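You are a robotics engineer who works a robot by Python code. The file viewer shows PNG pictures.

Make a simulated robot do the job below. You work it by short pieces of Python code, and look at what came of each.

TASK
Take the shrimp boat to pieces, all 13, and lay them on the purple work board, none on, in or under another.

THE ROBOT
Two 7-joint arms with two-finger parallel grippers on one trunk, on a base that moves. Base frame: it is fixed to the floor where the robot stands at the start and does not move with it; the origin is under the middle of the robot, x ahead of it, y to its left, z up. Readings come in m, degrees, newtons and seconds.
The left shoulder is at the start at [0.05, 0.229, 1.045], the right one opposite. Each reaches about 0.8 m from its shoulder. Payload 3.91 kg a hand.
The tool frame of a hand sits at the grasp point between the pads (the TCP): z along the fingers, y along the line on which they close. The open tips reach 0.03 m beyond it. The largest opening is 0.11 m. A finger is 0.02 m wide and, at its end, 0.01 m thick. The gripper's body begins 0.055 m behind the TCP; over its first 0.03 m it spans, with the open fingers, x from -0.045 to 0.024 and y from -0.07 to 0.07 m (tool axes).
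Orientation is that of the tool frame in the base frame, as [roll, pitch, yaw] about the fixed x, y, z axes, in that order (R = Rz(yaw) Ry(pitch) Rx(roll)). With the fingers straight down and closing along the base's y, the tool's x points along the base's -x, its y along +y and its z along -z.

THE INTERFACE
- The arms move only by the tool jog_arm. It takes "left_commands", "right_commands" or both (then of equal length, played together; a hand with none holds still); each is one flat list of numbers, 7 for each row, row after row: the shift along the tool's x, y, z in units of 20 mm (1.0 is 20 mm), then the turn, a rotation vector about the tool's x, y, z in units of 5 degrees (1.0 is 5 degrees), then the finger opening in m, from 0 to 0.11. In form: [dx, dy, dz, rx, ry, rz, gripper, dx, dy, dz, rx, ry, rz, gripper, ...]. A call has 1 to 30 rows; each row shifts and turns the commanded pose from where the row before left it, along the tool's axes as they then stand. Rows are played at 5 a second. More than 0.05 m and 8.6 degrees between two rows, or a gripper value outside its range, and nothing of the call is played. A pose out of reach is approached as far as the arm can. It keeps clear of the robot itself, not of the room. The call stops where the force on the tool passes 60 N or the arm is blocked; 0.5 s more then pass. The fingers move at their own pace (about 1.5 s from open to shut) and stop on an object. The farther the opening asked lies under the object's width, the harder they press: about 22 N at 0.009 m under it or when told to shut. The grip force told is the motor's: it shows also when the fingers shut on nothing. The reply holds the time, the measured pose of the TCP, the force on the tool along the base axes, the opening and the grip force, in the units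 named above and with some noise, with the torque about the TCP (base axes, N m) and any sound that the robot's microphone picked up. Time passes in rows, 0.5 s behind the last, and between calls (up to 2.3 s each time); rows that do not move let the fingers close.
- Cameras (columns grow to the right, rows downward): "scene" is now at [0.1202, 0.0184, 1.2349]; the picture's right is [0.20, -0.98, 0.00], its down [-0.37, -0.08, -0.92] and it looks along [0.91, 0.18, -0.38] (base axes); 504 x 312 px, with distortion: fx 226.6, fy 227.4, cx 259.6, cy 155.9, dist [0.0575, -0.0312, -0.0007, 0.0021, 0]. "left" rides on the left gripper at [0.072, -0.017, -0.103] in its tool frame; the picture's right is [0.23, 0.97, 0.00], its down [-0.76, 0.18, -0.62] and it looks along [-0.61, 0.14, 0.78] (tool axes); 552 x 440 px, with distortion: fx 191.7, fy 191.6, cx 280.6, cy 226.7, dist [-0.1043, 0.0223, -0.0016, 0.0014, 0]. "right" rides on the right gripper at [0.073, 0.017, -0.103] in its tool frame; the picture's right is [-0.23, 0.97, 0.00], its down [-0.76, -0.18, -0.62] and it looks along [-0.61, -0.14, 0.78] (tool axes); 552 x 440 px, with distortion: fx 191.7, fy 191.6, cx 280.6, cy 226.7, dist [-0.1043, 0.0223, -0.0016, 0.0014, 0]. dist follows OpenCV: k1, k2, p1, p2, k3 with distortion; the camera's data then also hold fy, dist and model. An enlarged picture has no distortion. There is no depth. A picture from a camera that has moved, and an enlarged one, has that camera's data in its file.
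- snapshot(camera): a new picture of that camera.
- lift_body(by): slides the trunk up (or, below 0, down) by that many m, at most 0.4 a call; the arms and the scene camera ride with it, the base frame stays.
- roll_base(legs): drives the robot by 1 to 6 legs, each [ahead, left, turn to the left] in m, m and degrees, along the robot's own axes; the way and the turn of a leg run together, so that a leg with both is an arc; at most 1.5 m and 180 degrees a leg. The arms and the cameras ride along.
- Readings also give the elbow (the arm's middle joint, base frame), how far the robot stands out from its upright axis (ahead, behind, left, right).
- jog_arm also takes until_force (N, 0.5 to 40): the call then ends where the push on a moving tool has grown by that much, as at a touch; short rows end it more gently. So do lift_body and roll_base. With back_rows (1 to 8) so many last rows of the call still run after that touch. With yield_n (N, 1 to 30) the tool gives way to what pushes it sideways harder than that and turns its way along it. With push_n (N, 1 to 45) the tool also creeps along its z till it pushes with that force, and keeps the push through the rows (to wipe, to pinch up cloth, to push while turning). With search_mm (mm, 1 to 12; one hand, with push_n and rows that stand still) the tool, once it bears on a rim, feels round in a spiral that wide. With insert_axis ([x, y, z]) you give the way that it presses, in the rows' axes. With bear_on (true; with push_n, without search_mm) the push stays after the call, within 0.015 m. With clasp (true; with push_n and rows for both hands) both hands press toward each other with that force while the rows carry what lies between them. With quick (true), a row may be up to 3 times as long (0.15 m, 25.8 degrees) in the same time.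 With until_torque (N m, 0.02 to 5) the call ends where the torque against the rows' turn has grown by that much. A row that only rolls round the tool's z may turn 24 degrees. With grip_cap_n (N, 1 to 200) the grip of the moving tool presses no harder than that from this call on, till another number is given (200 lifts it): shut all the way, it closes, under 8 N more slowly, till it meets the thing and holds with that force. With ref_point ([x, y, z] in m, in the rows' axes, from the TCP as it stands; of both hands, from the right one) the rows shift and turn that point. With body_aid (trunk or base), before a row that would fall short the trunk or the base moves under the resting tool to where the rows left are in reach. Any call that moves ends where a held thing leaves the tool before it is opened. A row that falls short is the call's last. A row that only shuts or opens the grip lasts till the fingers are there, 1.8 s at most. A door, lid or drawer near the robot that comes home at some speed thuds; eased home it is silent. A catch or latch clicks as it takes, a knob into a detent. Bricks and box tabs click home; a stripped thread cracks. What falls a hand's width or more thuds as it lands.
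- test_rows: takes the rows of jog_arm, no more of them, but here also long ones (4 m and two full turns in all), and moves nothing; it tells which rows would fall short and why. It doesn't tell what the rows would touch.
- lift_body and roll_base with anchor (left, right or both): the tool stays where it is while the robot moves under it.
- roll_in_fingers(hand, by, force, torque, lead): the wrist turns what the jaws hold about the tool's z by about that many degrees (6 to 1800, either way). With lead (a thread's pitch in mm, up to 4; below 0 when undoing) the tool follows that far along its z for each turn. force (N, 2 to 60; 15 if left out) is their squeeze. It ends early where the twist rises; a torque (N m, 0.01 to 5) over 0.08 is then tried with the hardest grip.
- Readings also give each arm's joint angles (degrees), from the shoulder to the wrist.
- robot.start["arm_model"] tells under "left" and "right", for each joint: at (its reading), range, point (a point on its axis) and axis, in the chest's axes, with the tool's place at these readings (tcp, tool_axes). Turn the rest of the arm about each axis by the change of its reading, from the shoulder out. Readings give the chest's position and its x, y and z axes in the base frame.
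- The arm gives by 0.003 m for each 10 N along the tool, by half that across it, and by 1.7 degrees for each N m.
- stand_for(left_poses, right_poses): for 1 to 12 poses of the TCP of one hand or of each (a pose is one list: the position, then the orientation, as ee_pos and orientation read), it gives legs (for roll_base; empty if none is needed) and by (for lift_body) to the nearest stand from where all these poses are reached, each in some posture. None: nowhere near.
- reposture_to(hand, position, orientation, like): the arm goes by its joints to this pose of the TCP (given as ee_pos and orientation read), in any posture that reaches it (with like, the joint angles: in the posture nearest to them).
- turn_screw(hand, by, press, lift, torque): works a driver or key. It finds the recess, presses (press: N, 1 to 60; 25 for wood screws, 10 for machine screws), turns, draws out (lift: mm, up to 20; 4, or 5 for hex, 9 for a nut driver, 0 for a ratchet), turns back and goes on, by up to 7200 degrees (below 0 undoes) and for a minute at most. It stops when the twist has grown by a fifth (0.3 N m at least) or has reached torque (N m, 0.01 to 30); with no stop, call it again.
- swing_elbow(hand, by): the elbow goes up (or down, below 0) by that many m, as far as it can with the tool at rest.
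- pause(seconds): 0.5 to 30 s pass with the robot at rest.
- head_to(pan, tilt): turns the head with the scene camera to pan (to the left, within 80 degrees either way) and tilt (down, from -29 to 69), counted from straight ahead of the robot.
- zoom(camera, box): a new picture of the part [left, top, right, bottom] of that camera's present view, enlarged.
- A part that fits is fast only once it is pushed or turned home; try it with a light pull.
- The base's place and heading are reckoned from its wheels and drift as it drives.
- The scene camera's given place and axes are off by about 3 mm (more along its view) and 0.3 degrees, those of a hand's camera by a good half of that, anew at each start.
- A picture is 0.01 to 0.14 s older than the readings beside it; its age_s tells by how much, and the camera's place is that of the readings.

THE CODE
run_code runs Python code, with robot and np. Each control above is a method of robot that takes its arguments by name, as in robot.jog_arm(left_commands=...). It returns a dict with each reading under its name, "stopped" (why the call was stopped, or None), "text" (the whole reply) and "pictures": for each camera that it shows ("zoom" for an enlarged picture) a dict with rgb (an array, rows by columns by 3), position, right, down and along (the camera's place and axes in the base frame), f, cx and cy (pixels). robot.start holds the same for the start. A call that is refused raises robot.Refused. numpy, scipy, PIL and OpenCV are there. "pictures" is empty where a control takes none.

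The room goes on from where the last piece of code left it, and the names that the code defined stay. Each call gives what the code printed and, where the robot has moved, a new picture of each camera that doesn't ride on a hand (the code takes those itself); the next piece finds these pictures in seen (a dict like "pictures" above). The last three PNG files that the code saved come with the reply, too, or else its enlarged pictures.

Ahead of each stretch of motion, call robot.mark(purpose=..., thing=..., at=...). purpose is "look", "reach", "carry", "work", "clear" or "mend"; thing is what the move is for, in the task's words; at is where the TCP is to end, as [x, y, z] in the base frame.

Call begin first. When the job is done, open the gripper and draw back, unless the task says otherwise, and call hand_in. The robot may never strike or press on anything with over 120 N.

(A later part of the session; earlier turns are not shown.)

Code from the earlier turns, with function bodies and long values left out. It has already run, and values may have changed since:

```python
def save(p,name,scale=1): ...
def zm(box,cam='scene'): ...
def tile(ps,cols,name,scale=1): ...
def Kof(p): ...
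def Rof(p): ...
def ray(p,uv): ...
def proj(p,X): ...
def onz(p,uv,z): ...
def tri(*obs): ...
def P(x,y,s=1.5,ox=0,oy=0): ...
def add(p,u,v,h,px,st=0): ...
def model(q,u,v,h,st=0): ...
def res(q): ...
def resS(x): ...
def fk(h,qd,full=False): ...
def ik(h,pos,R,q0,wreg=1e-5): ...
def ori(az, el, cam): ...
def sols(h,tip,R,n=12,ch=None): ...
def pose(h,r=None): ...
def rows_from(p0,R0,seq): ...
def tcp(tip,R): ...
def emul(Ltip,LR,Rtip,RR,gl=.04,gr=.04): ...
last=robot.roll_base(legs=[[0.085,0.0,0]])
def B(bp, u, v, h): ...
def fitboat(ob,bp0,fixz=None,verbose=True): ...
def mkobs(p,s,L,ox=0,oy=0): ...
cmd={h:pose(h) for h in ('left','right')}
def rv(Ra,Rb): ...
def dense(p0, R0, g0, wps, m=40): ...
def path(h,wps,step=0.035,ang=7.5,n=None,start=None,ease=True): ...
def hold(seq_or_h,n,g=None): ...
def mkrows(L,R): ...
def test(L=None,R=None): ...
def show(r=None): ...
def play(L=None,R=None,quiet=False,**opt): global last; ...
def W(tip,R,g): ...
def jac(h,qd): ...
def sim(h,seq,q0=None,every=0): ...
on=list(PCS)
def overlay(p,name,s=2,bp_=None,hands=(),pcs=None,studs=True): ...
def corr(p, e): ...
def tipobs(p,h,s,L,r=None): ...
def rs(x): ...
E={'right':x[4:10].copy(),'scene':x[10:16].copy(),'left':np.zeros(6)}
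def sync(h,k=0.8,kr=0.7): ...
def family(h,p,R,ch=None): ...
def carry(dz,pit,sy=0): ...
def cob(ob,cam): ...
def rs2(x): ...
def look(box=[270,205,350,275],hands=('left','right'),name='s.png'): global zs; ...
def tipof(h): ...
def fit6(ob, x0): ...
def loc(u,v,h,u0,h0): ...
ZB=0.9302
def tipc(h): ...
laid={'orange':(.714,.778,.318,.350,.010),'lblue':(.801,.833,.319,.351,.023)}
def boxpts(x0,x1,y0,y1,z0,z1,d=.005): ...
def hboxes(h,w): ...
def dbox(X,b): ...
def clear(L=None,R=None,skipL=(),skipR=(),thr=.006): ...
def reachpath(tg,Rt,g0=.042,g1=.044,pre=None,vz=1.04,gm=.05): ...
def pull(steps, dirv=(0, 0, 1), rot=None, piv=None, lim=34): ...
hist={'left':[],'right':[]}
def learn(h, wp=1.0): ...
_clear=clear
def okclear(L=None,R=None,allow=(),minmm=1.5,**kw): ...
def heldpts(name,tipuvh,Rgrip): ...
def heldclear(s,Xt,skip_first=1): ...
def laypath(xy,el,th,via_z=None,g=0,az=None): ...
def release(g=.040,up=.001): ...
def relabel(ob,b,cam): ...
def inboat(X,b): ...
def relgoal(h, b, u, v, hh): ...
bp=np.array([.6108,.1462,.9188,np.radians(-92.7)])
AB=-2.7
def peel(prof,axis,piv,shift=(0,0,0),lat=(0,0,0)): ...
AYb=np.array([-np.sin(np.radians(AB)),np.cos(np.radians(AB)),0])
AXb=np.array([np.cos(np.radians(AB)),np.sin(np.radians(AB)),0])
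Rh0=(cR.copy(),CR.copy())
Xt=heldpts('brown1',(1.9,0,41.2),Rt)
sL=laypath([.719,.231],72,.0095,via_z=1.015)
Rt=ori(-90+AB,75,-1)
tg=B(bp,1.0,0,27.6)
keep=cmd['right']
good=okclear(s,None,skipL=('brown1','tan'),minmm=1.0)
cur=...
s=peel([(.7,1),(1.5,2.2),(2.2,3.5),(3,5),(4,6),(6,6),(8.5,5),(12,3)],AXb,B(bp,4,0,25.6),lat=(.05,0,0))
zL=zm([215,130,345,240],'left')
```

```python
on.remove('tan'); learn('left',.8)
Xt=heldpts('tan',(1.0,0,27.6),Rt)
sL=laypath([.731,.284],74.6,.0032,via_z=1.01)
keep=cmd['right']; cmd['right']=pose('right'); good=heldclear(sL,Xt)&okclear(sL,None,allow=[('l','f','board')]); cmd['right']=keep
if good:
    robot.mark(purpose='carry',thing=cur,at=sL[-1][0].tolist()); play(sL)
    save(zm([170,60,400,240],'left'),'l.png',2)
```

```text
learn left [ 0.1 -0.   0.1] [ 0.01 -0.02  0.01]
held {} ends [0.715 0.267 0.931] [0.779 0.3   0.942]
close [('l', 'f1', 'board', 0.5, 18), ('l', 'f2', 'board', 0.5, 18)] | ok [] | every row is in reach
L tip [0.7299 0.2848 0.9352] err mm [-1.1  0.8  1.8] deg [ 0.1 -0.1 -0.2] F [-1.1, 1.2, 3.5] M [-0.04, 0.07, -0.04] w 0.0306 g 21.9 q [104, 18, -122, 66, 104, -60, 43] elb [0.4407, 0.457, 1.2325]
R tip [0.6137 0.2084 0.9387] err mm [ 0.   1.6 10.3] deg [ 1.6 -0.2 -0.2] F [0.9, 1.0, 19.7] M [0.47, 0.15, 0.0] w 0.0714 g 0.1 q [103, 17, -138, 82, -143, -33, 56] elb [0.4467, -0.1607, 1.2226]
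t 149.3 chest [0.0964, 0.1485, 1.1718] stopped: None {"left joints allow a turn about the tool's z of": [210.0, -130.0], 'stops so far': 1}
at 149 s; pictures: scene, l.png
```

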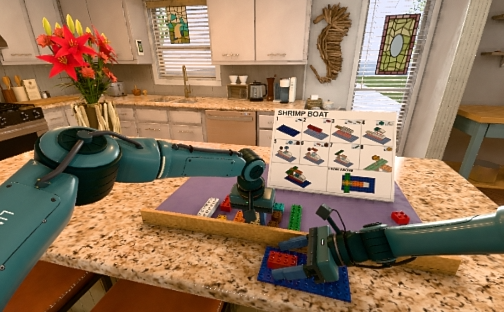

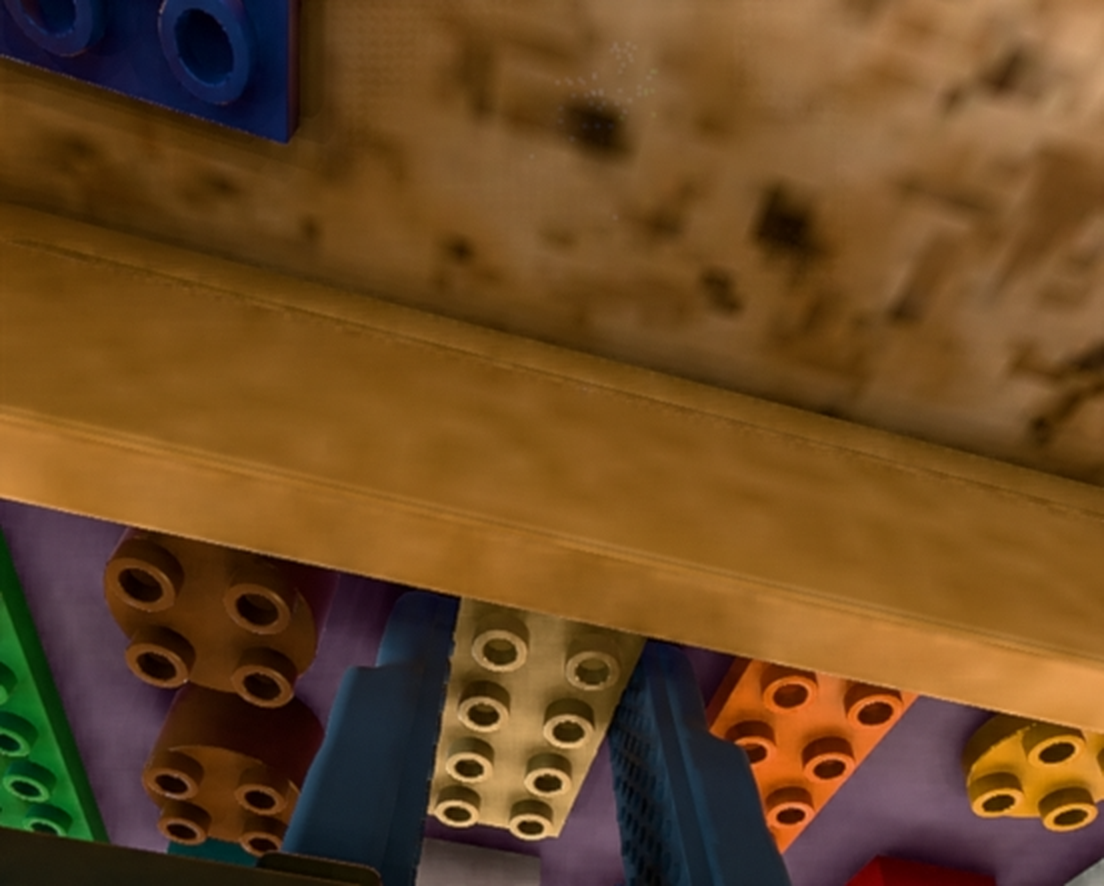

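```python
laid['tan']=(.714,.779,.268,.301,.010)
Rt=ori(-90+AB,67,-1); tg=B(bp,3.0,0,16.8)
s=reachpath(tg,Rt,g0=.040,g1=.041,pre=tg+[0,.010,.065],vz=1.005,gm=.044); s+=hold(s,1)+hold(s,1,0.0)
keep=cmd['right']; cmd['right']=pose('right'); good=okclear(s,None,skipL=('tan','redA')); cmd['right']=keep
if good:
    play(L=release(.040,.0015),quiet=True)
    cur='red brick (stern)'; robot.mark(purpose='reach',thing=cur,at=s[-1][0].tolist())
    cR,CR=cmd['right']; play(s,hold('right',len(s)-3)+[(cR+[0,0,-.002],CR,.072)]); look([250,225,320,283])
```

```text
close [('l', 'f1', 'other f1', 5.1, 17), ('l', 'f1', 'other g1', 5.1, 17), ('l', 'f2', 'other f2', 5.2, 17), ('l', 'f2', 'other g2', 5.3, 17), ('l', 'f1', 'base', 2.9, 18), ('l', 'f2', 'base', 2.9, 18), ('l', 'g1', 'other g1', 5.7, 18), ('l', 'g2', 'other g2', 5.5, 18)] | ok [] | every row is in reach
L tip [0.6125 0.194  0.9336] err mm [-0.7 -0.1 -2. ] deg [-0.1 -0.4  0.1] F [2.3, -0.2, 0.4] M [0.0, -0.08, 0.03] w 0.0309 g 22.2 q [96, 28, -105, 84, 112, -61, -44] elb [0.4291, 0.5078, 1.1943]
R tip [0.6139 0.2086 0.9385] err mm [ 0.2  1.8 12.2] deg [ 1.5 -0.1 -0.1] F [-0.7, 0.5, 24.2] M [0.56, 0.15, 0.02] w 0.0715 g 0.2 q [103, 17, -138, 83, -143, -33, 56] elb [0.443, -0.1589, 1.2222]
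t 154.6 chest [0.0969, 0.1497, 1.1685] stopped: None {"left joints allow a turn about the tool's z of": [130.0, -240.0], "right joints allow a turn about the tool's z of": [120.0, -240.0], 'stops so far': 1}
at 155 s; pictures: scene, s.png
```

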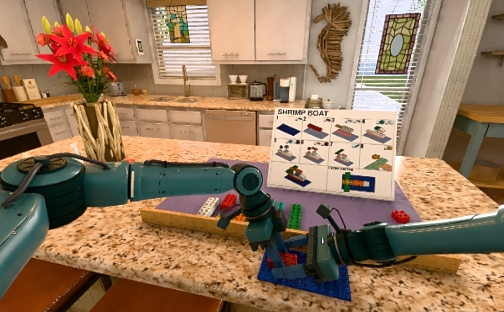

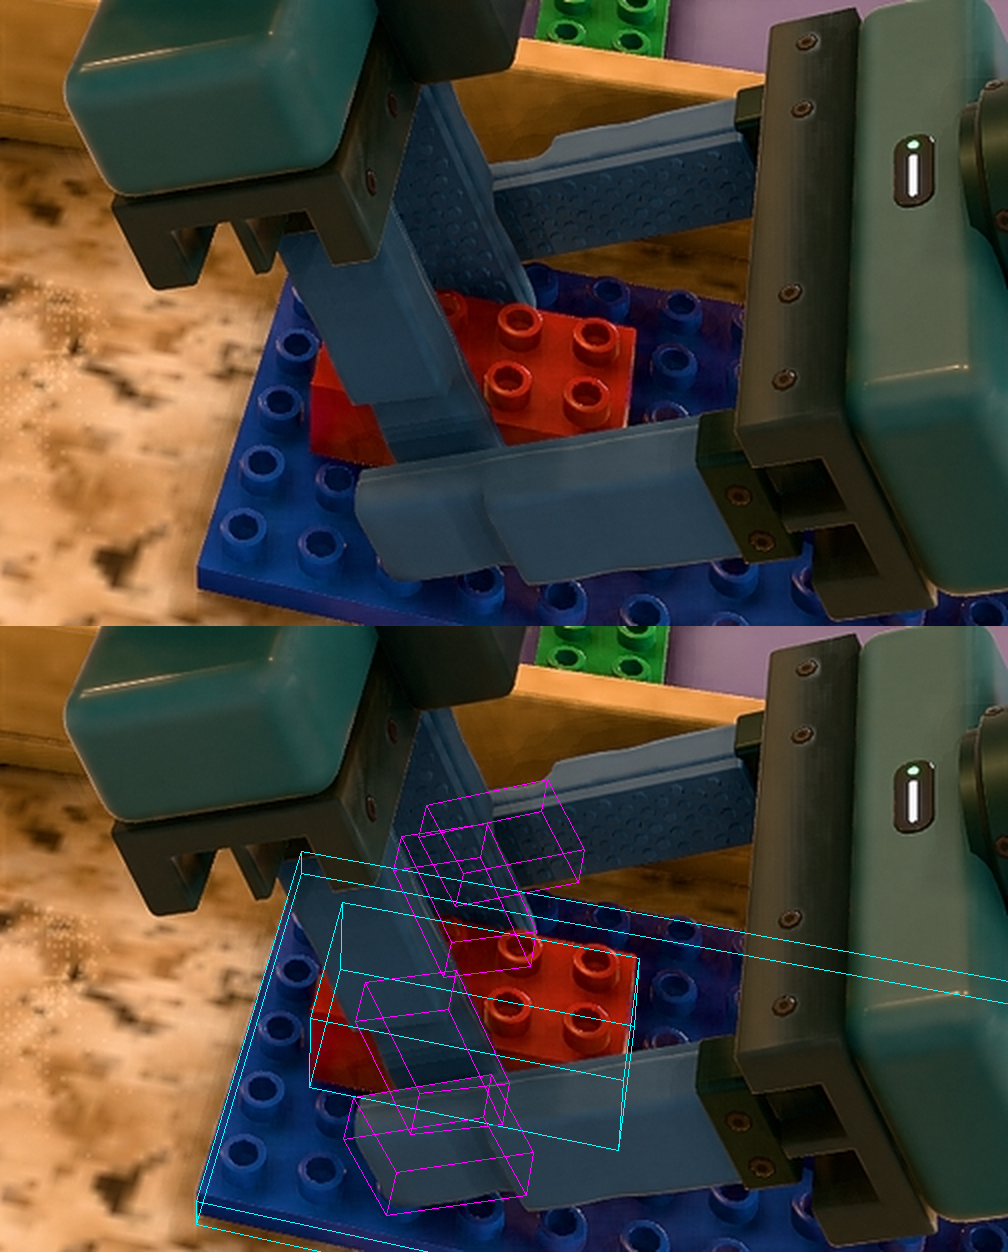

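```python
robot.mark(purpose='work',thing=cur,at=(cmd['left'][0]+[0,0,.015]).tolist())
s=peel([(1,1.5),(2,3),(3.5,4.5),(5,5.5),(7,5.5),(9,4.5),(11,3),(14,1.5)],AYb,B(bp,3,-1.1,6.4),lat=(.06,0,0))
play(s); look([248,215,358,305])
```

```text
L tip [0.6142 0.1933 0.9489] err mm [-0.1 -0.7 -1.3] deg [-0.3 -0.1  0.1] F [0.7, 0.5, 0.2] M [-0.01, 0.01, 0.0] w 0.0309 g 22.1 q [97, 28, -104, 82, 115, -64, -45] elb [0.4333, 0.5038, 1.199]
R tip [0.6137 0.2086 0.9385] err mm [ 0.   1.8 12.2] deg [ 1.5 -0.1 -0.1] F [-0.4, 0.2, 23.2] M [0.56, 0.12, -0.04] w 0.0715 g 0.1 q [103, 17, -138, 82, -143, -33, 56] elb [0.443, -0.1589, 1.2222]
t 156.7 chest [0.097, 0.1481, 1.1703] stopped: None {"left joints allow a turn about the tool's z of": [130.0, -240.0], 'heard': 'pop', 'stops so far': 1}
at 157 s; pictures: scene, s.png
```

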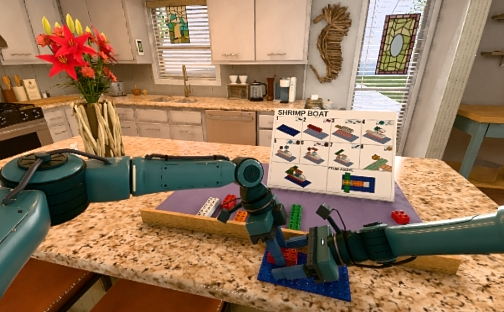

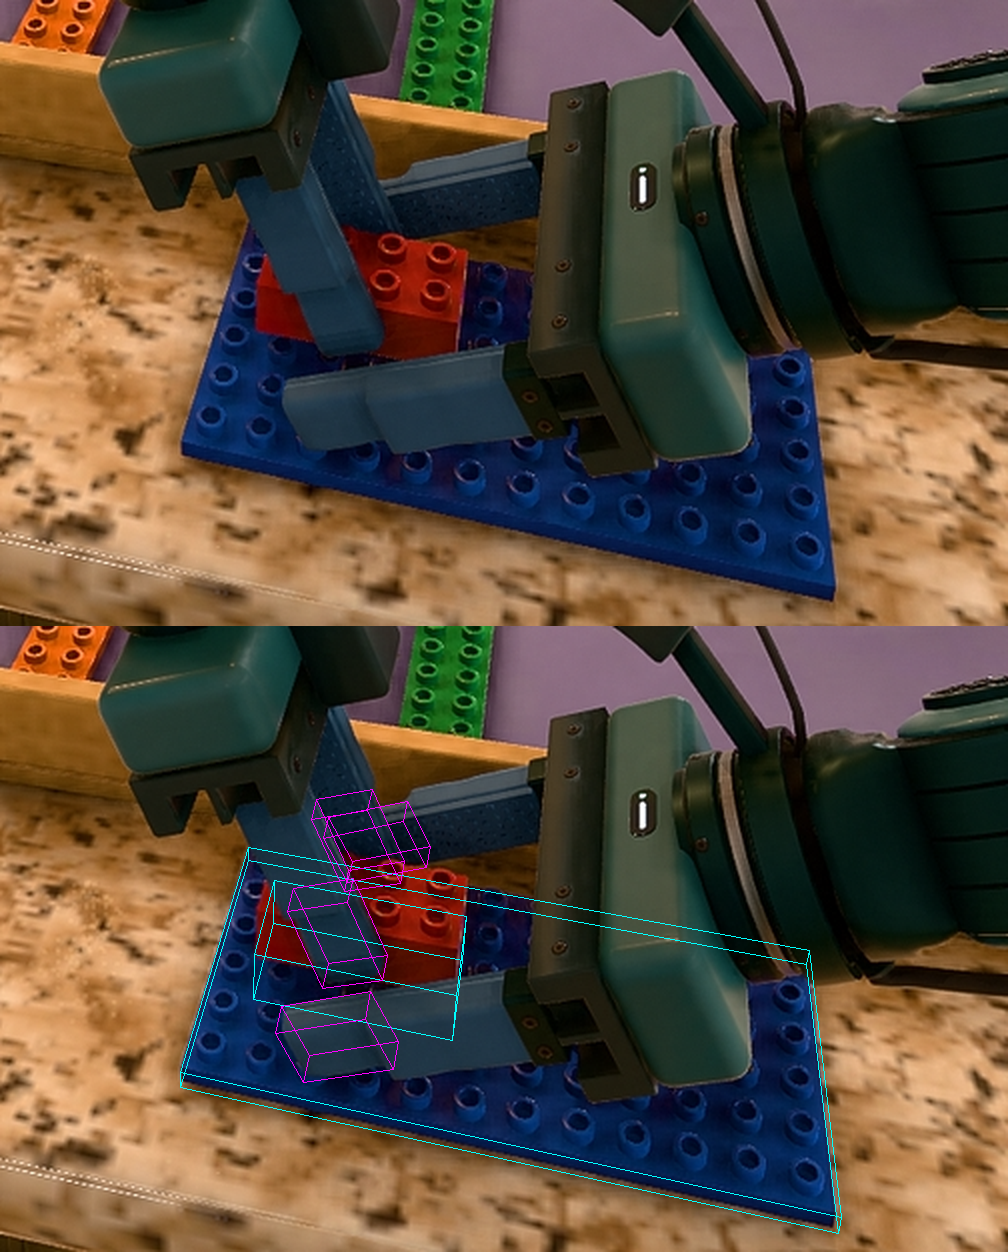

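```python
on.remove('redA'); learn('left',.8)
Xt=heldpts('redA',(3.0,0,16.2),Rt)
sL=laypath([.746,.120],67,.0110,via_z=1.02)
cR,CR=cmd['right']; tR=Rh0[0]+Rh0[1][:,2]*.03
sR=[(cR+[0,0,.008],CR,.072),(*Rh0,.072)]
sR+=path('right',[W(tR+[0,-.035,.028],Rh0[1],.072),W([.585,.06,1.03],ori(85,26,1),.09),W([.53,-.03,1.09],ori(75,22,1),.11)],step=.03,start=sR[-1])
keep=cmd['right']; cmd['right']=pose('right'); _clear(sL,[(*Rh0,.072)]+sR[1:]); cmd['right']=keep
k2=cmd['right']; cmd['right']=sR[-1][:2]; heldclear(sL,Xt); cmd['right']=k2
T=test(sL,sR); print(len(sL),len(sR),T)
```

```text
learn left [-0.  -0.1 -0.1] [-0.03 -0.01  0.01]
close: [('r', 'f1', 'base', np.float64(1.9), 1), ('r', 'f2', 'base', np.float64(1.8), 1)]
held {} ends [0.714 0.103 0.931] [0.778 0.137 0.954]
18 14 right hand would fall short: row 10, 11, 12, 13, 14 (row 10: joint 3, 5 at its end (1 is at the shoulder); short by 0.017 m and 1.0 degrees; another posture of the arm reaches the last pose; with body_aid the robot looks for a place from which the rows are in reach)
at 157 s; pictures: scene
```

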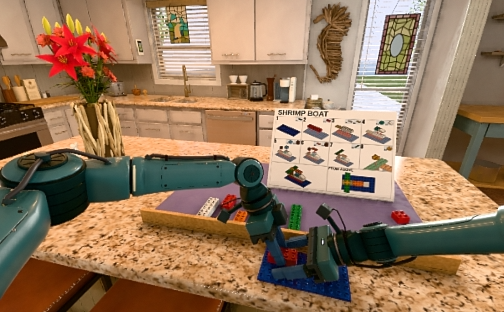

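```python
sR=[(cR+[0,0,.008],CR,.072),(*Rh0,.072)]
sR+=path('right',[W(tR+[0,-.035,.03],ori(90+AB,26,1),.072),W([.585,.06,1.02],ori(87,13,1),.09),W([.54,-.03,1.06],ori(85,3,1),.11)],step=.03,start=sR[-1])
keep=cmd['right']; cmd['right']=pose('right'); _clear(sL,[(*Rh0,.072)]+sR[1:]); cmd['right']=keep
T=test(sL,sR); print(len(sL),len(sR),T)
```

```text
close: [('r', 'f1', 'base', np.float64(1.9), 1), ('r', 'f2', 'base', np.float64(1.8), 1)]
18 14 every row is in reach
at 157 s; pictures: scene
```

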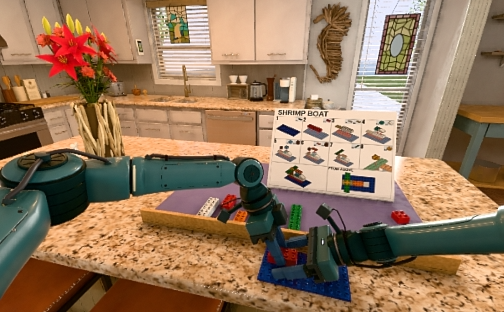

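```python
robot.mark(purpose='carry',thing=cur,at=sL[-1][0].tolist()); play(sL,sR)
zs=zm([245,220,365,308]); save(zs,'s.png',3); save(zm([170,60,400,240],'left'),'l.png',2)
```

```text
L tip [0.7466 0.119  0.9413] err mm [ 0.6 -0.9  0.1] deg [-0.1  0.  -0. ] F [0.0, -0.1, -0.9] M [-0.04, 0.01, -0.03] w 0.0309 g 22.4 q [101, -7, -123, 48, 104, -58, 53] elb [0.4502, 0.3231, 1.2193]
R tip [ 0.5409 -0.0292  1.0591] err mm [ 0.8  0.8 -0.9] deg [-0.1  0.2 -0.1] F [-0.2, 0.1, 0.0] M [0.02, 0.02, 0.0] w 0.1084 g 0.0 q [114, 66, -140, 100, -159, -59, 58] elb [0.2802, -0.3553, 1.2168]
t 161.1 chest [0.0981, 0.1494, 1.1727] stopped: None {"left joints allow a turn about the tool's z of": [220.0, -120.0], "right joints allow a turn about the tool's z of": [110.0, -230.0], 'stops so far': 1}
at 161 s; pictures: scene, s.png, l.png
```

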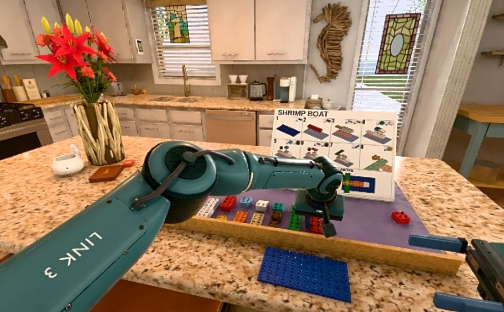

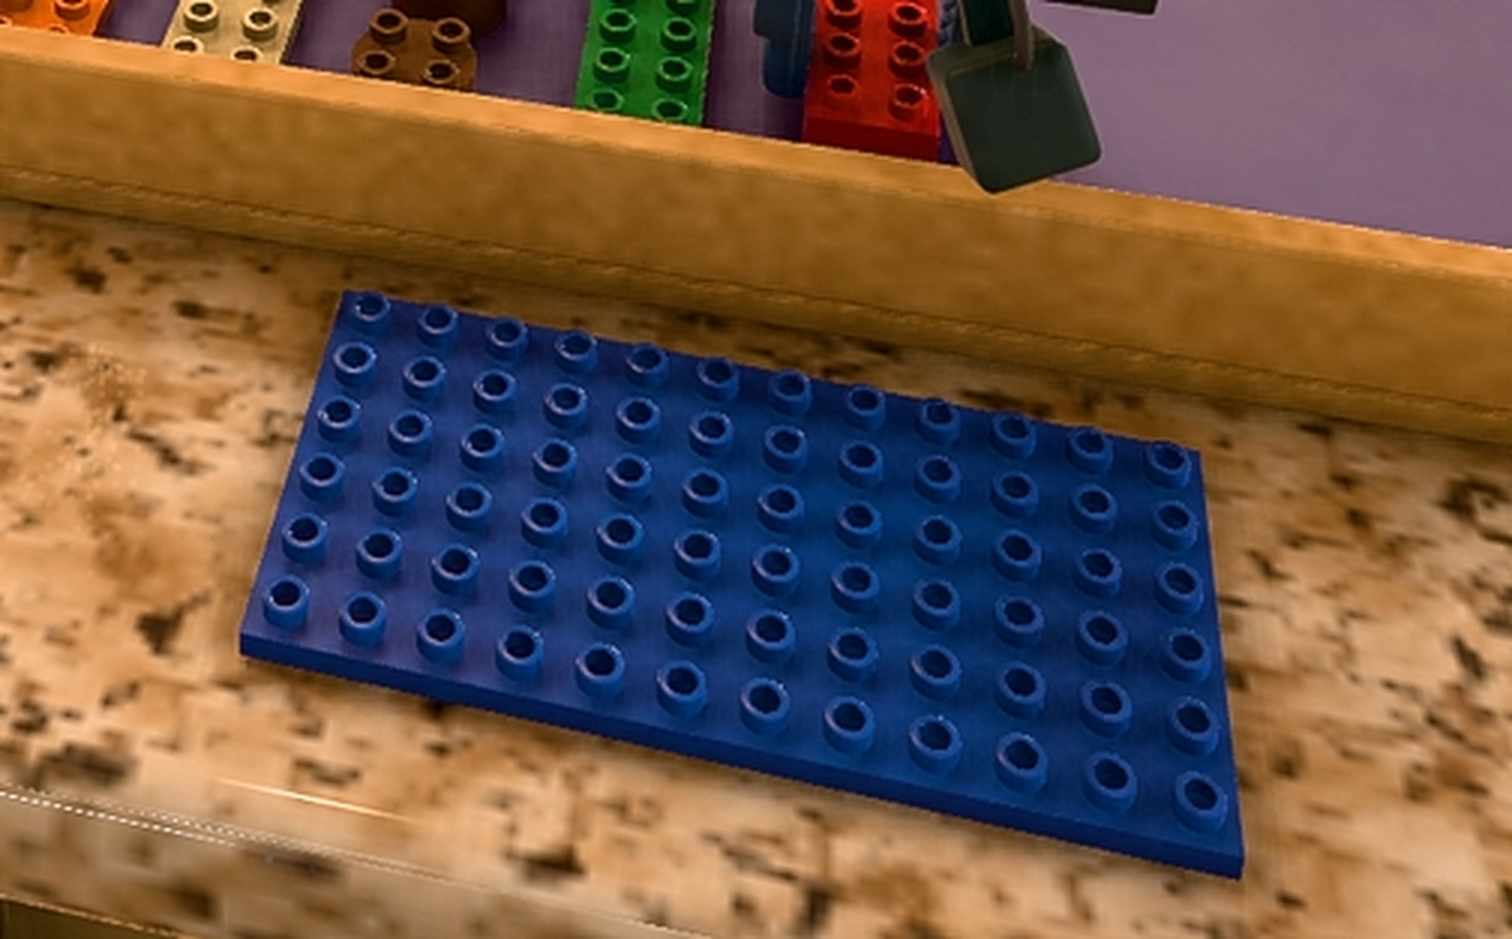

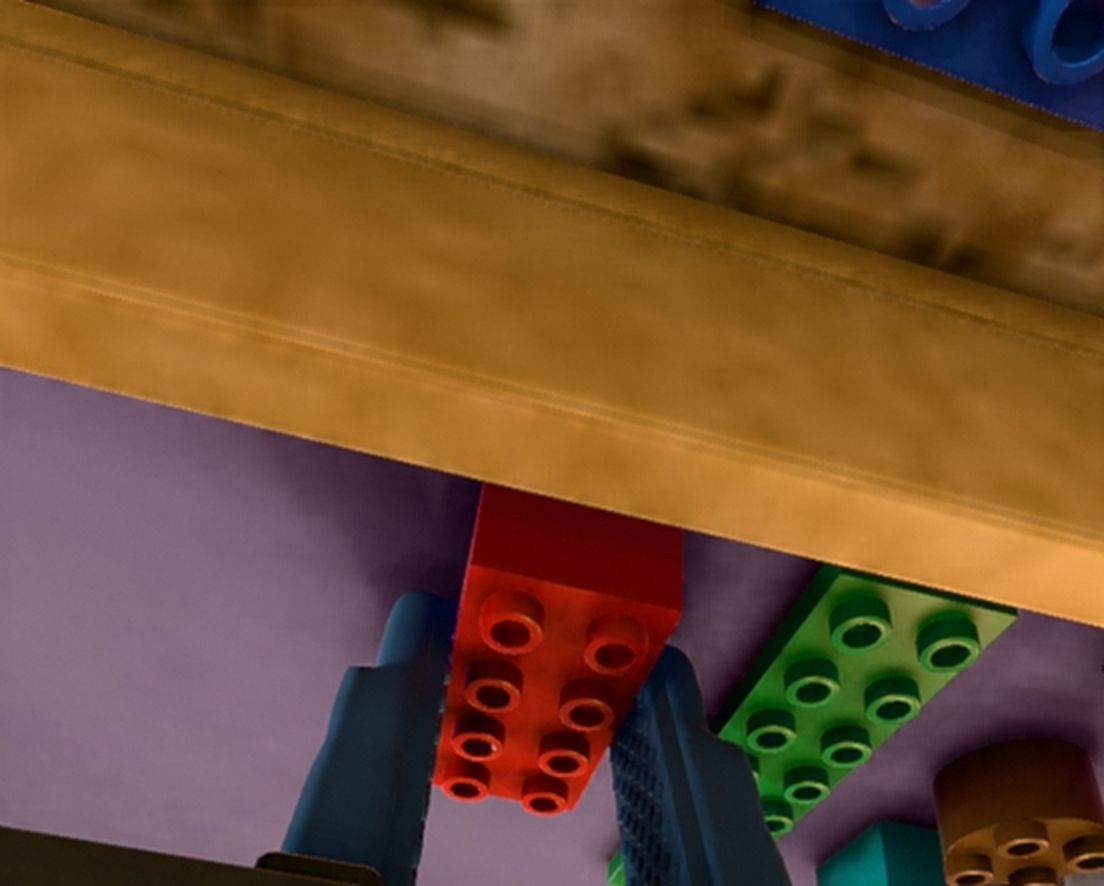

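```python
laid['redA']=(.714,.779,.103,.137,.023)
o10=mkobs(zs,3,[(.5,2.5,10,(285,594)),(11.5,2.5,10,(1200,796)),(.5,-2.5,10,(372,304)),(11.5,-2.5,10,(1166,457)),(5.5,.5,10,(697,547)),(0,3,0,(240,654)),(12,3,0,(1241,879)),(0,3,6.4,(240,632)),(12,3,6.4,(1244,857)),(0,-3,6.4,(343,290)),(12,-3,6.4,(1199,451))])
bS=fitboat(cob(o10,'scene'),bp); bS=fitboat(cob(o10,'scene'),bp,fixz=.9188)
pc=corr(zs,E['scene'])
for c in [(0,201),(400,265),(800,330),(1200,395),(1500,441)]:
    X=onz(pc,P(*c,s=3),.9188); print('rim foot',X,inboat(X,bS))
for c in [(0,172),(400,236),(800,297),(1200,360)]:
    X=onz(pc,P(*c,s=3),.9283); print('seam',X,inboat(X,bS))
for c in [(0,52),(400,107),(800,165),(1200,224)]:
    X=onz(pc,P(*c,s=3),.9635); print('rim top front',X,inboat(X,bS))
zR=zm([130,0,440,200],'right'); save(zR,'r.png',2)
```

```text
[0.6141 0.1469 0.9169] -93.0 res max 1.0 rms 0.46
[0.6126 0.147  0.9188] -92.98 res max 1.2 rms 0.65
rim foot [0.6835 0.3305 0.9188] [ -5.6852 -61.2456   0.    ]
rim foot [0.6816 0.2291 0.9188] [  0.6538 -64.6073   0.    ]
rim foot [0.6794 0.1341 0.9188] [  6.5892 -67.4419   0.    ]
rim foot [0.6775 0.0451 0.9188] [ 12.1521 -70.0986   0.    ]
rim foot [ 0.6769 -0.0183  0.9188] [ 16.1097 -72.8038   0.    ]
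seam [0.6832 0.33   0.9283] [ -5.6518 -61.014    9.5   ]
seam [0.681  0.2292 0.9283] [  0.6507 -64.0337   9.5   ]
seam [0.6798 0.1348 0.9283] [  6.5416 -67.8035   9.5   ]
seam [0.6782 0.0463 0.9283] [ 12.0758 -70.7318   9.5   ]
rim top front [0.6855 0.3291 0.9635] [ -5.6013 -63.3544  44.7   ]
rim top front [0.685  0.2304 0.9635] [  0.5612 -67.9659  44.7   ]
rim top front [0.6835 0.1376 0.9635] [  6.3578 -71.3027  44.7   ]
rim top front [0.6818 0.0505 0.9635] [ 11.7986 -74.1122  44.7   ]
at 161 s; pictures: r.png
```

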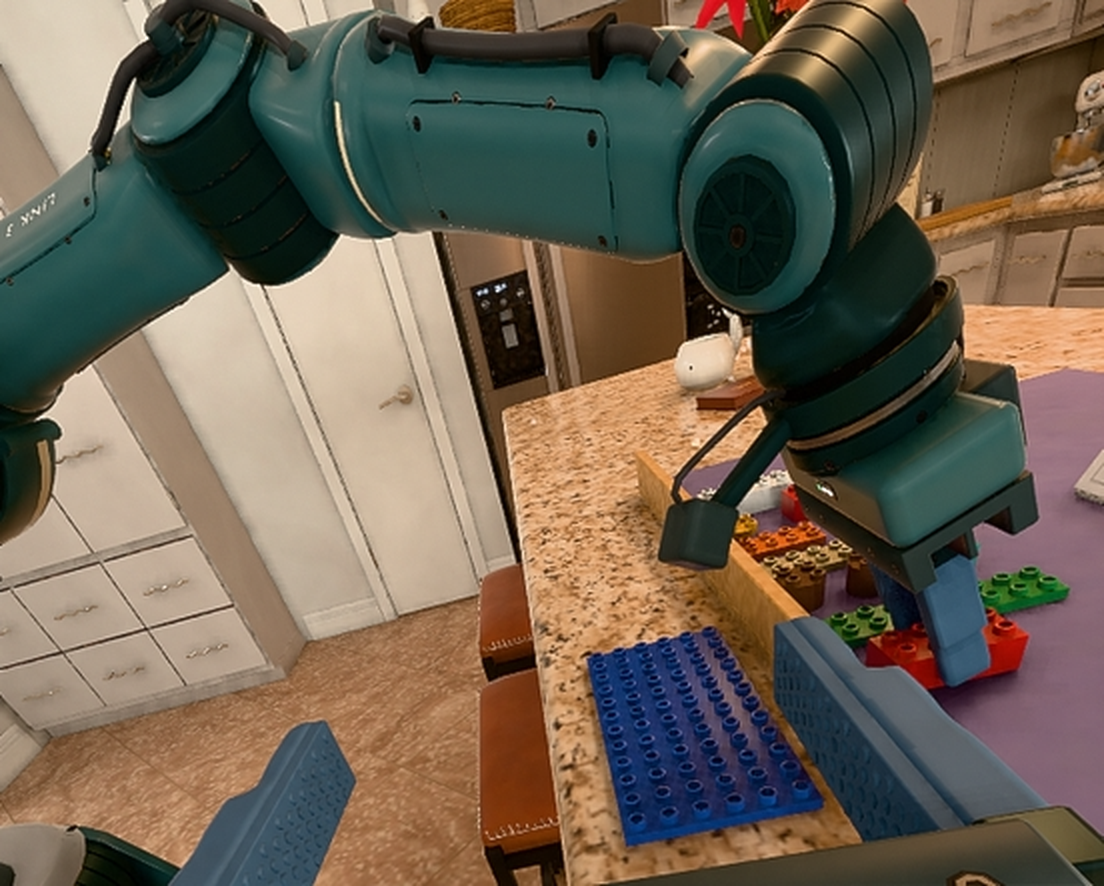

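```python
bp=np.array([.6113,.1465,.9188,np.radians(-93.0)]); AB=-3.0
Rt=ori(-90+AB,68,-1); GW=.106; tg=B(bp,4.6,3/16,4.0)
t=tipc('left'); R0=cmd['left'][1]; pre=tg+[0,0,.034]
s=path('left',[W(t+[-.003,0,.055],R0,.040),W([.66,.15,1.02],ori(-55,68,-1),.08),W(pre+[-.004,0,.04],Rt,GW),W(pre,Rt,GW)],start=(*cmd['left'],.040),step=.035)
if okclear(s,None,skipL=('redA',)):
    play(L=[(cmd['left'][0]+[0,0,-.0008],cmd['left'][1],0)]+release(.040,-.0008),quiet=True); print(last['left_ft_force'],last.get('heard'))
    cur='blue base plate'; robot.mark(purpose='reach',thing=cur,at=tcp(tg,Rt).tolist())
    play(s); learn('left')
    zL=zm([150,60,420,250],'left'); save(zL,'l.png',3); zR=zm([180,90,400,240],'right'); save(zR,'r.png',2)
```

```text
close [('l', 'f1', 'rim', 4.4, 17)] | ok [] | every row is in reach
[-0.5, -0.3, -0.9] None
L tip [0.6097 0.1679 0.9583] err mm [ 0.3 -1.1  1.5] deg [ 0.1  0.2 -0.3] F [-0.1, -0.6, 0.4] M [0.03, -0.01, 0.01] w 0.1087 g 0.1 q [98, 24, -105, 83, 114, -63, -41] elb [0.4363, 0.4869, 1.2097]
R tip [ 0.5407 -0.0293  1.0589] err mm [ 0.8  0.6 -1.1] deg [-0.1  0.2  0.3] F [1.2, 0.0, 0.2] M [0.02, -0.02, 0.0] w 0.1084 g 0.1 q [114, 66, -140, 100, -160, -59, 58] elb [0.2802, -0.3553, 1.2168]
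t 165.8 chest [0.0982, 0.1494, 1.1723] stopped: None {"left joints allow a turn about the tool's z of": [130.0, -240.0], 'stops so far': 1}
learn left [ 0.  -0.2  0.2] [ 0.    0.02 -0.02]
at 166 s; pictures: scene, l.png, r.png
```

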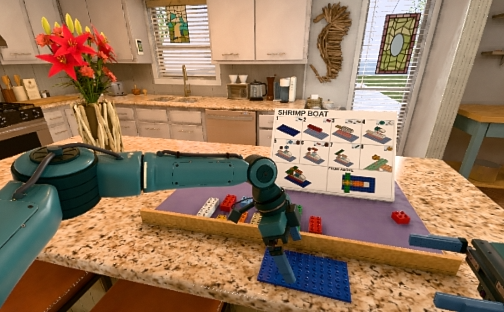

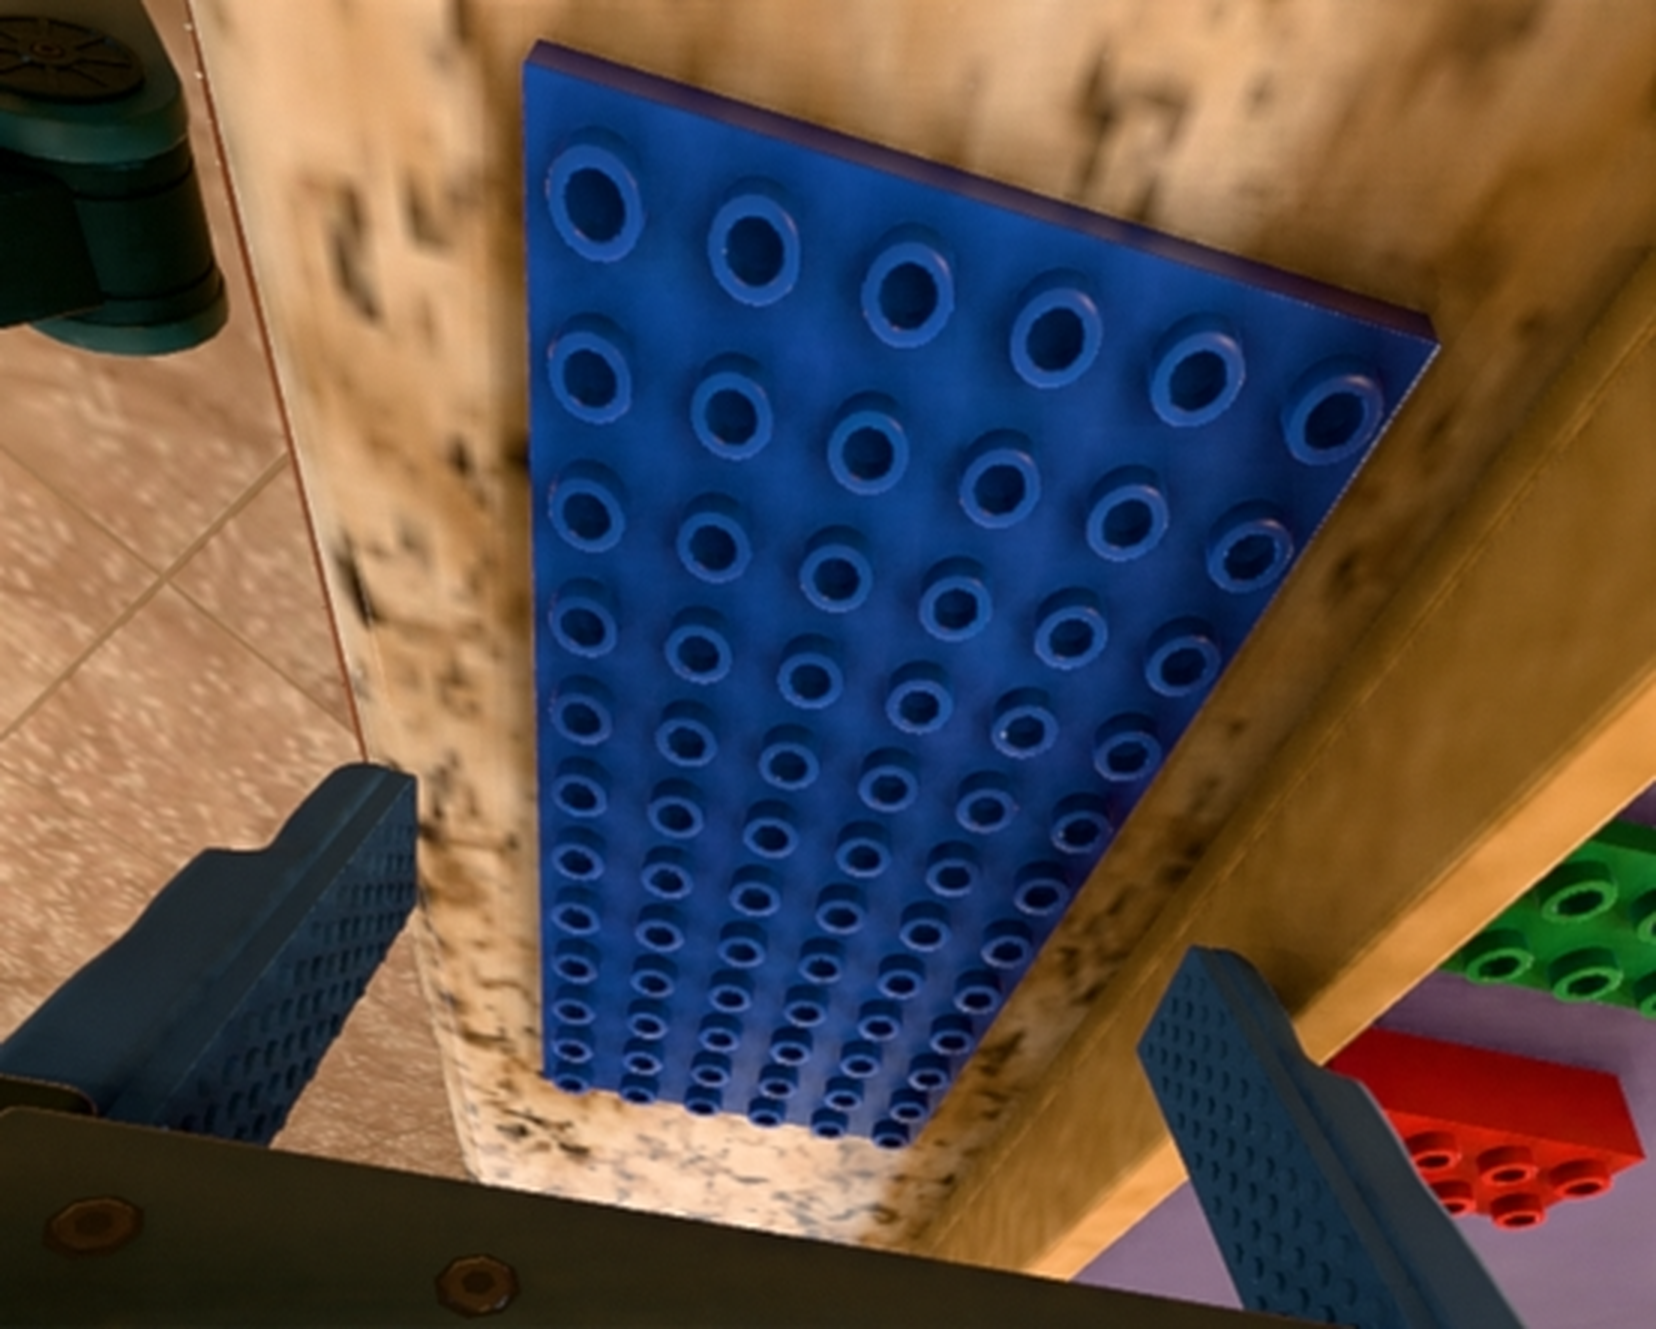

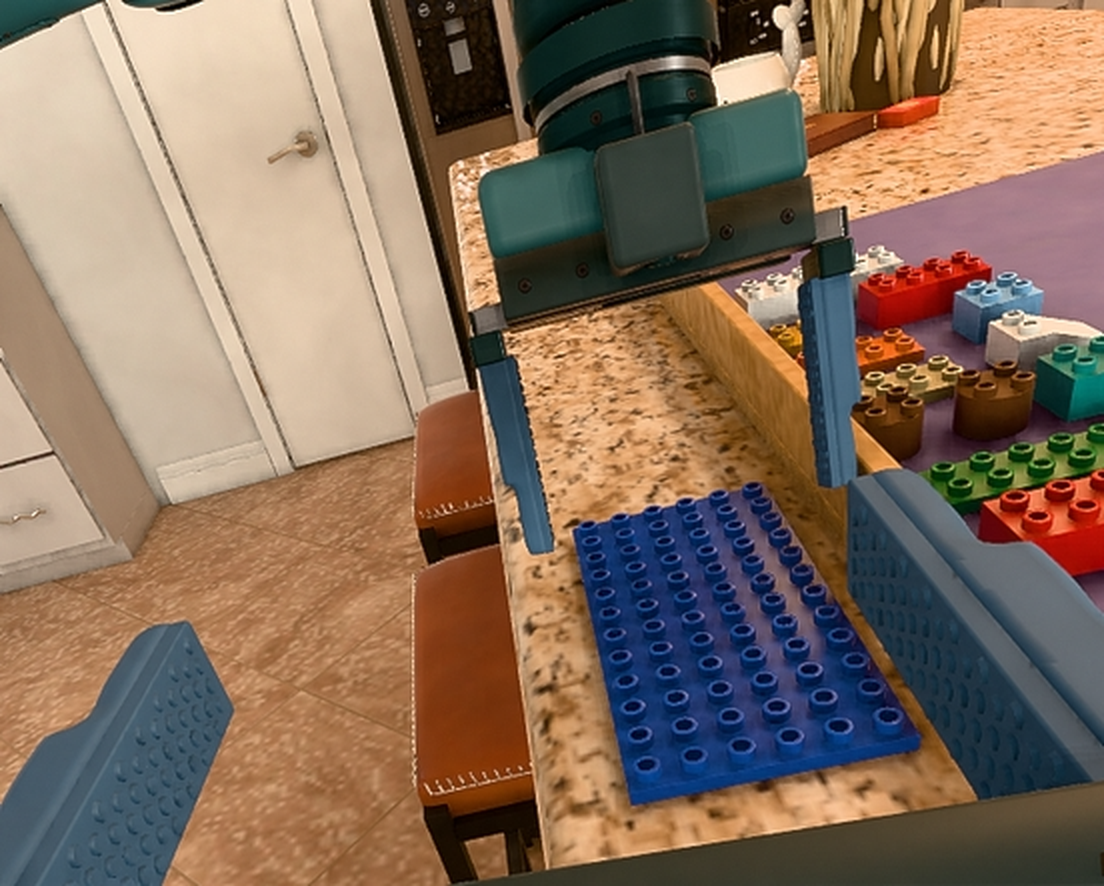

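```python
o11=mkobs(zL,3,[(.5,2.5,10,(594,203)),(.5,-2.5,10,(1333,418)),(.5,.5,10,(908,294)),(4.5,2.5,10,(581,719)),(4.5,-2.5,10,(1080,832)),(2.5,-.5,10,(954,607)),(8.5,2.5,10,(573,969)),(8.5,-2.5,10,(952,1042)),(0,3,6.4,(524,61)),(0,-3,6.4,(1439,346)),(0,3,0,(538,40)),(0,-3,0,(1429,316))])
bL=fitboat(cob(o11,'left'),bp); pc=corr(zL,E['left'])
p_,R_=pose('left'); tp=tipof('left'); print('tip',inboat(tp,bL),'cmd tip',tipc('left'))
for c in [(1655,255),(1300,720),(1180,885),(930,1245)]: print('foot',inboat(onz(pc,P(*c,s=3),bL[2]),bL))
for zz in (.043,.045,.047): print('top front',zz,[inboat(onz(pc,P(*c,s=3),bL[2]+zz),bL).round(1) for c in [(1655,668),(1300,1003),(1020,1272)]])
print('far inner corner',inboat(tp+R_@[.009,0,0]+R_[:,1]*last['left_width']/2,bL),inboat(onz(pc,P(1192,947,s=3),tp[2]-.003),bL),'near',inboat(onz(pc,P(416,777,s=3),tp[2]-.003),bL))
```

```text
[0.6095 0.1447 0.9169] -92.87 res max 1.3 rms 0.69
tip [ 4.5465  1.0372 41.3837] cmd tip [0.6095 0.1689 0.957 ]
foot [ -0.6238 -65.9473   0.    ]
foot [  3.1511 -66.2375   0.    ]
foot [  5.5192 -67.4252   0.    ]
foot [ 16.639  -76.6115   0.    ]
top front 0.043 [array([  0.4, -67.6,  43. ]), array([  4. , -68.4,  43. ]), array([ 11. , -71.1,  43. ])]
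top front 0.045 [array([  0.4, -65.8,  45. ]), array([  3.9, -66.6,  45. ]), array([ 10.7, -69.2,  45. ])]
top front 0.047 [array([  0.3, -64. ,  47. ]), array([  3.7, -64.8,  47. ]), array([ 10.4, -67.3,  47. ])]
far inner corner [  4.0485 -53.359   37.8508] [  3.9002 -51.3257  38.3837] near [ 3.8609 55.8166 38.3837]
at 166 s; pictures: none, as the robot has not moved
```

```python
c,C=cmd['left']
s=[(c+[0,0,-d],C,.1022) for d in (.004,.008,.013,.018,.023,.027,.030,.0325,.0345,.036,.0375,.039)]
play(s,until_force=3)
print('h',inboat(tipof('left'),bp)); save(zm([150,60,420,250],'left'),'l.png',2); save(zm([200,110,360,230],'right'),'r.png',2)
```

```text
L tip [0.6085 0.1677 0.9232] err mm [0. 0. 0.] deg [0. 0. 0.] F [-0.7, 0.0, -0.5] M [-0.01, -0.03, 0.0] w 0.1026 g 0.2 q [95, 24, -105, 83, 111, -60, -41] elb [0.4391, 0.4876, 1.1927]
R tip [ 0.5406 -0.0295  1.0589] err mm [ 0.6  0.5 -1. ] deg [-0.3  0.2  0.1] F [-0.5, -1.1, 0.2] M [-0.03, 0.01, -0.01] w 0.1084 g 0.0 q [114, 66, -140, 100, -160, -59, 58] elb [0.2802, -0.3553, 1.2168]
t 168.5 chest [0.0981, 0.1494, 1.1723] stopped: stopped in row 11 (left hand): the force on the tool changed by as much as was asked; the commanded pose now lies on the row's line, as far along as the tool got {"left joints allow a turn about the tool's z of": [130.0, -240.0], 'stops so far': 1, 'stopped in row 11 (left hand)': "the force on the tool changed by as much as was asked; the commanded pose now lies on the row's line, as far along as the tool got"}
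h [4.684  3.8842 4.365 ]
at 169 s; pictures: scene, l.png, r.png
```

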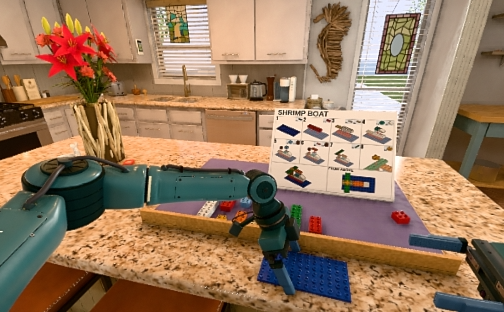

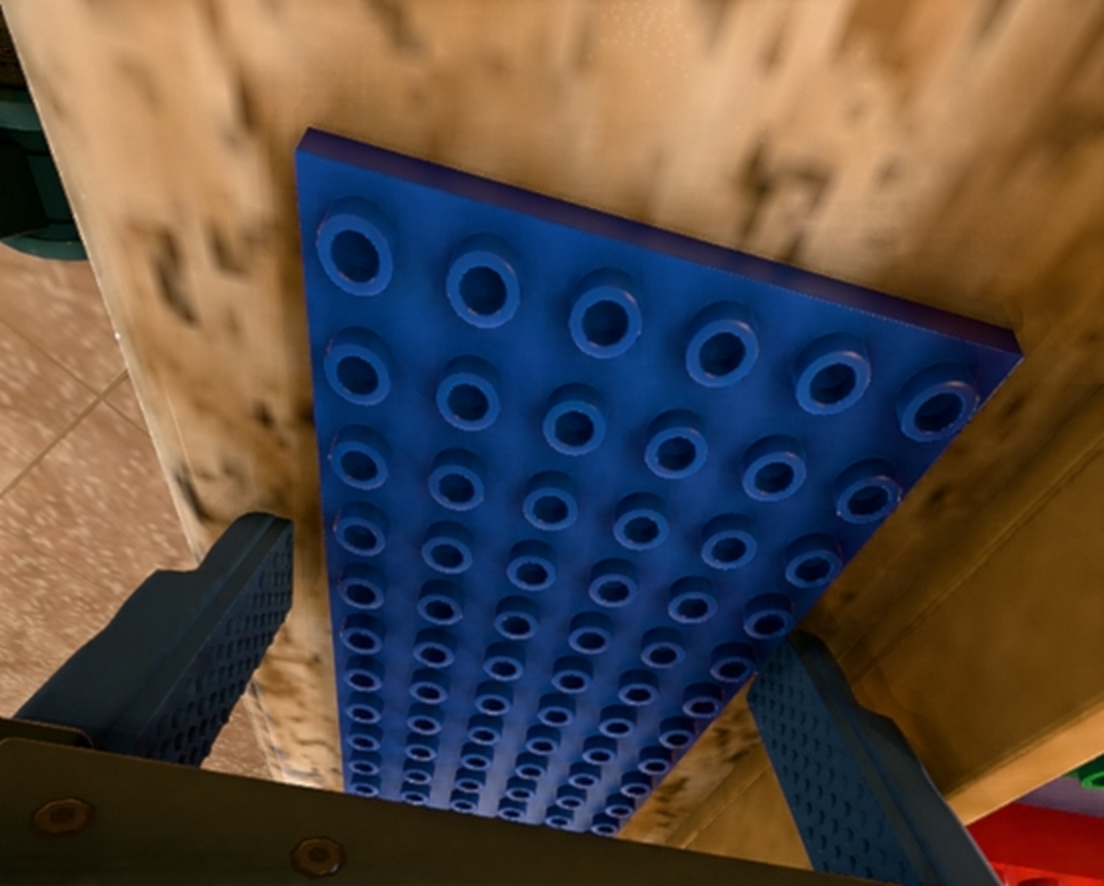

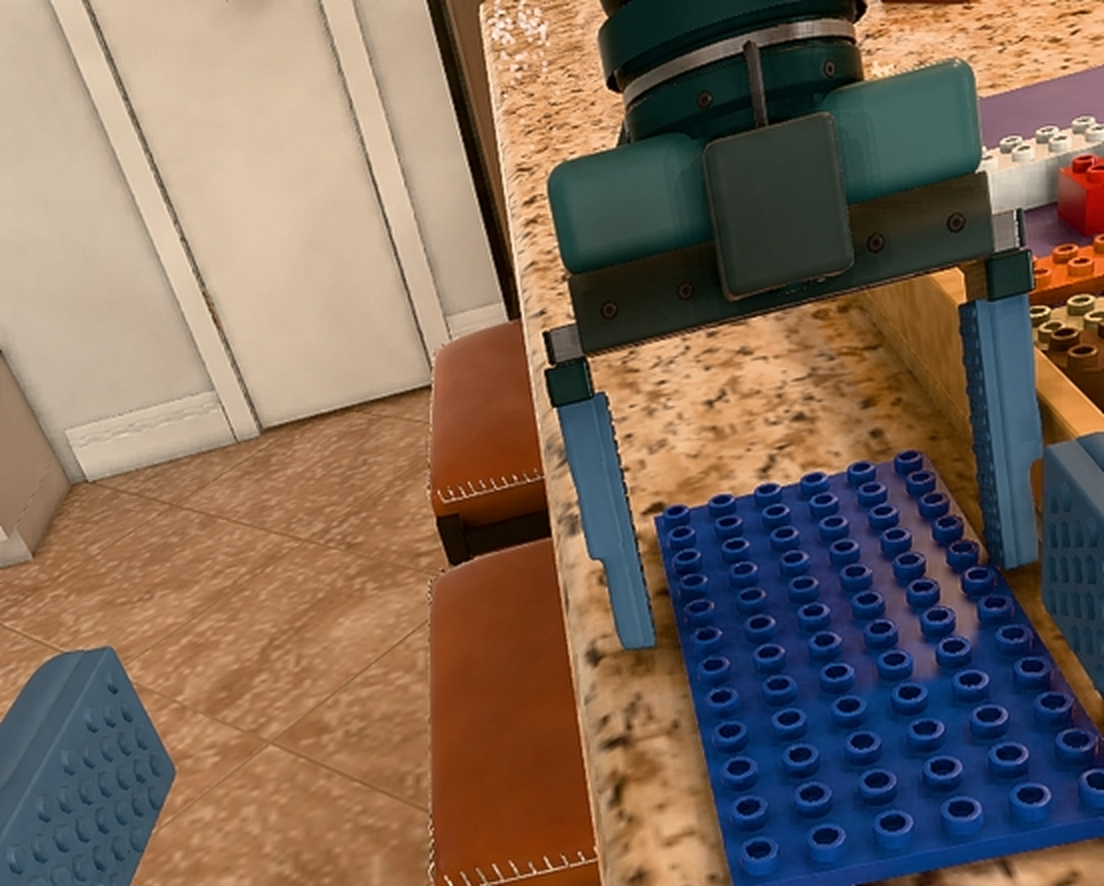

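```python
hist['left']=[]
play(hold('left',1,0.0)+hold('left',1,0.0))
t=tipc('left'); R0=cmd['left'][1]; tu=inboat(t,bp)
Xt=heldpts('base',(tu[0],0,4.2),R0); on.remove('base')
Rl=ori(-1.3,68,-1); end=np.array([.789,.535,ZB+.0055])
sL=path('left',[W(t+[-.003,0,.06],R0,0),W([.625,.22,1.012],ori(-80,68,-1),0),W([.73,.44,1.015],ori(-18,68,-1),0),W(end+[0,0,.05],Rl,0),W(end+[0,0,.006],Rl,0)],step=.033,ang=7)
print(len(sL)); good=heldclear(sL,Xt)&okclear(sL,None,allow=[('l','f','counter')]); print(good)
```

```text
L tip [0.6085 0.1676 0.9232] err mm [ 0.  -0.1  0. ] deg [0. 0. 0.] F [0.5, 0.3, 1.1] M [-0.05, -0.04, -0.02] w 0.0948 g 22.2 q [95, 24, -105, 83, 111, -60, -41] elb [0.4391, 0.4876, 1.1927]
R tip [ 0.5406 -0.0294  1.0592] err mm [ 0.7  0.5 -0.8] deg [-0.1  0.2  0.2] F [-0.5, -0.9, -0.4] M [0.0, -0.01, -0.01] w 0.1084 g 0.0 q [114, 66, -140, 100, -160, -59, 58] elb [0.2802, -0.3553, 1.2168]
t 169.5 chest [0.0982, 0.1494, 1.1723] stopped: None {"left joints allow a turn about the tool's z of": [130.0, -240.0], 'stops so far': 1}
20
held {'rim': (np.float64(14.8), 18)} ends [0.713 0.485 0.937] [0.907 0.584 0.948]
close [] | ok [] | every row is in reach
True
at 170 s; pictures: scene
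```

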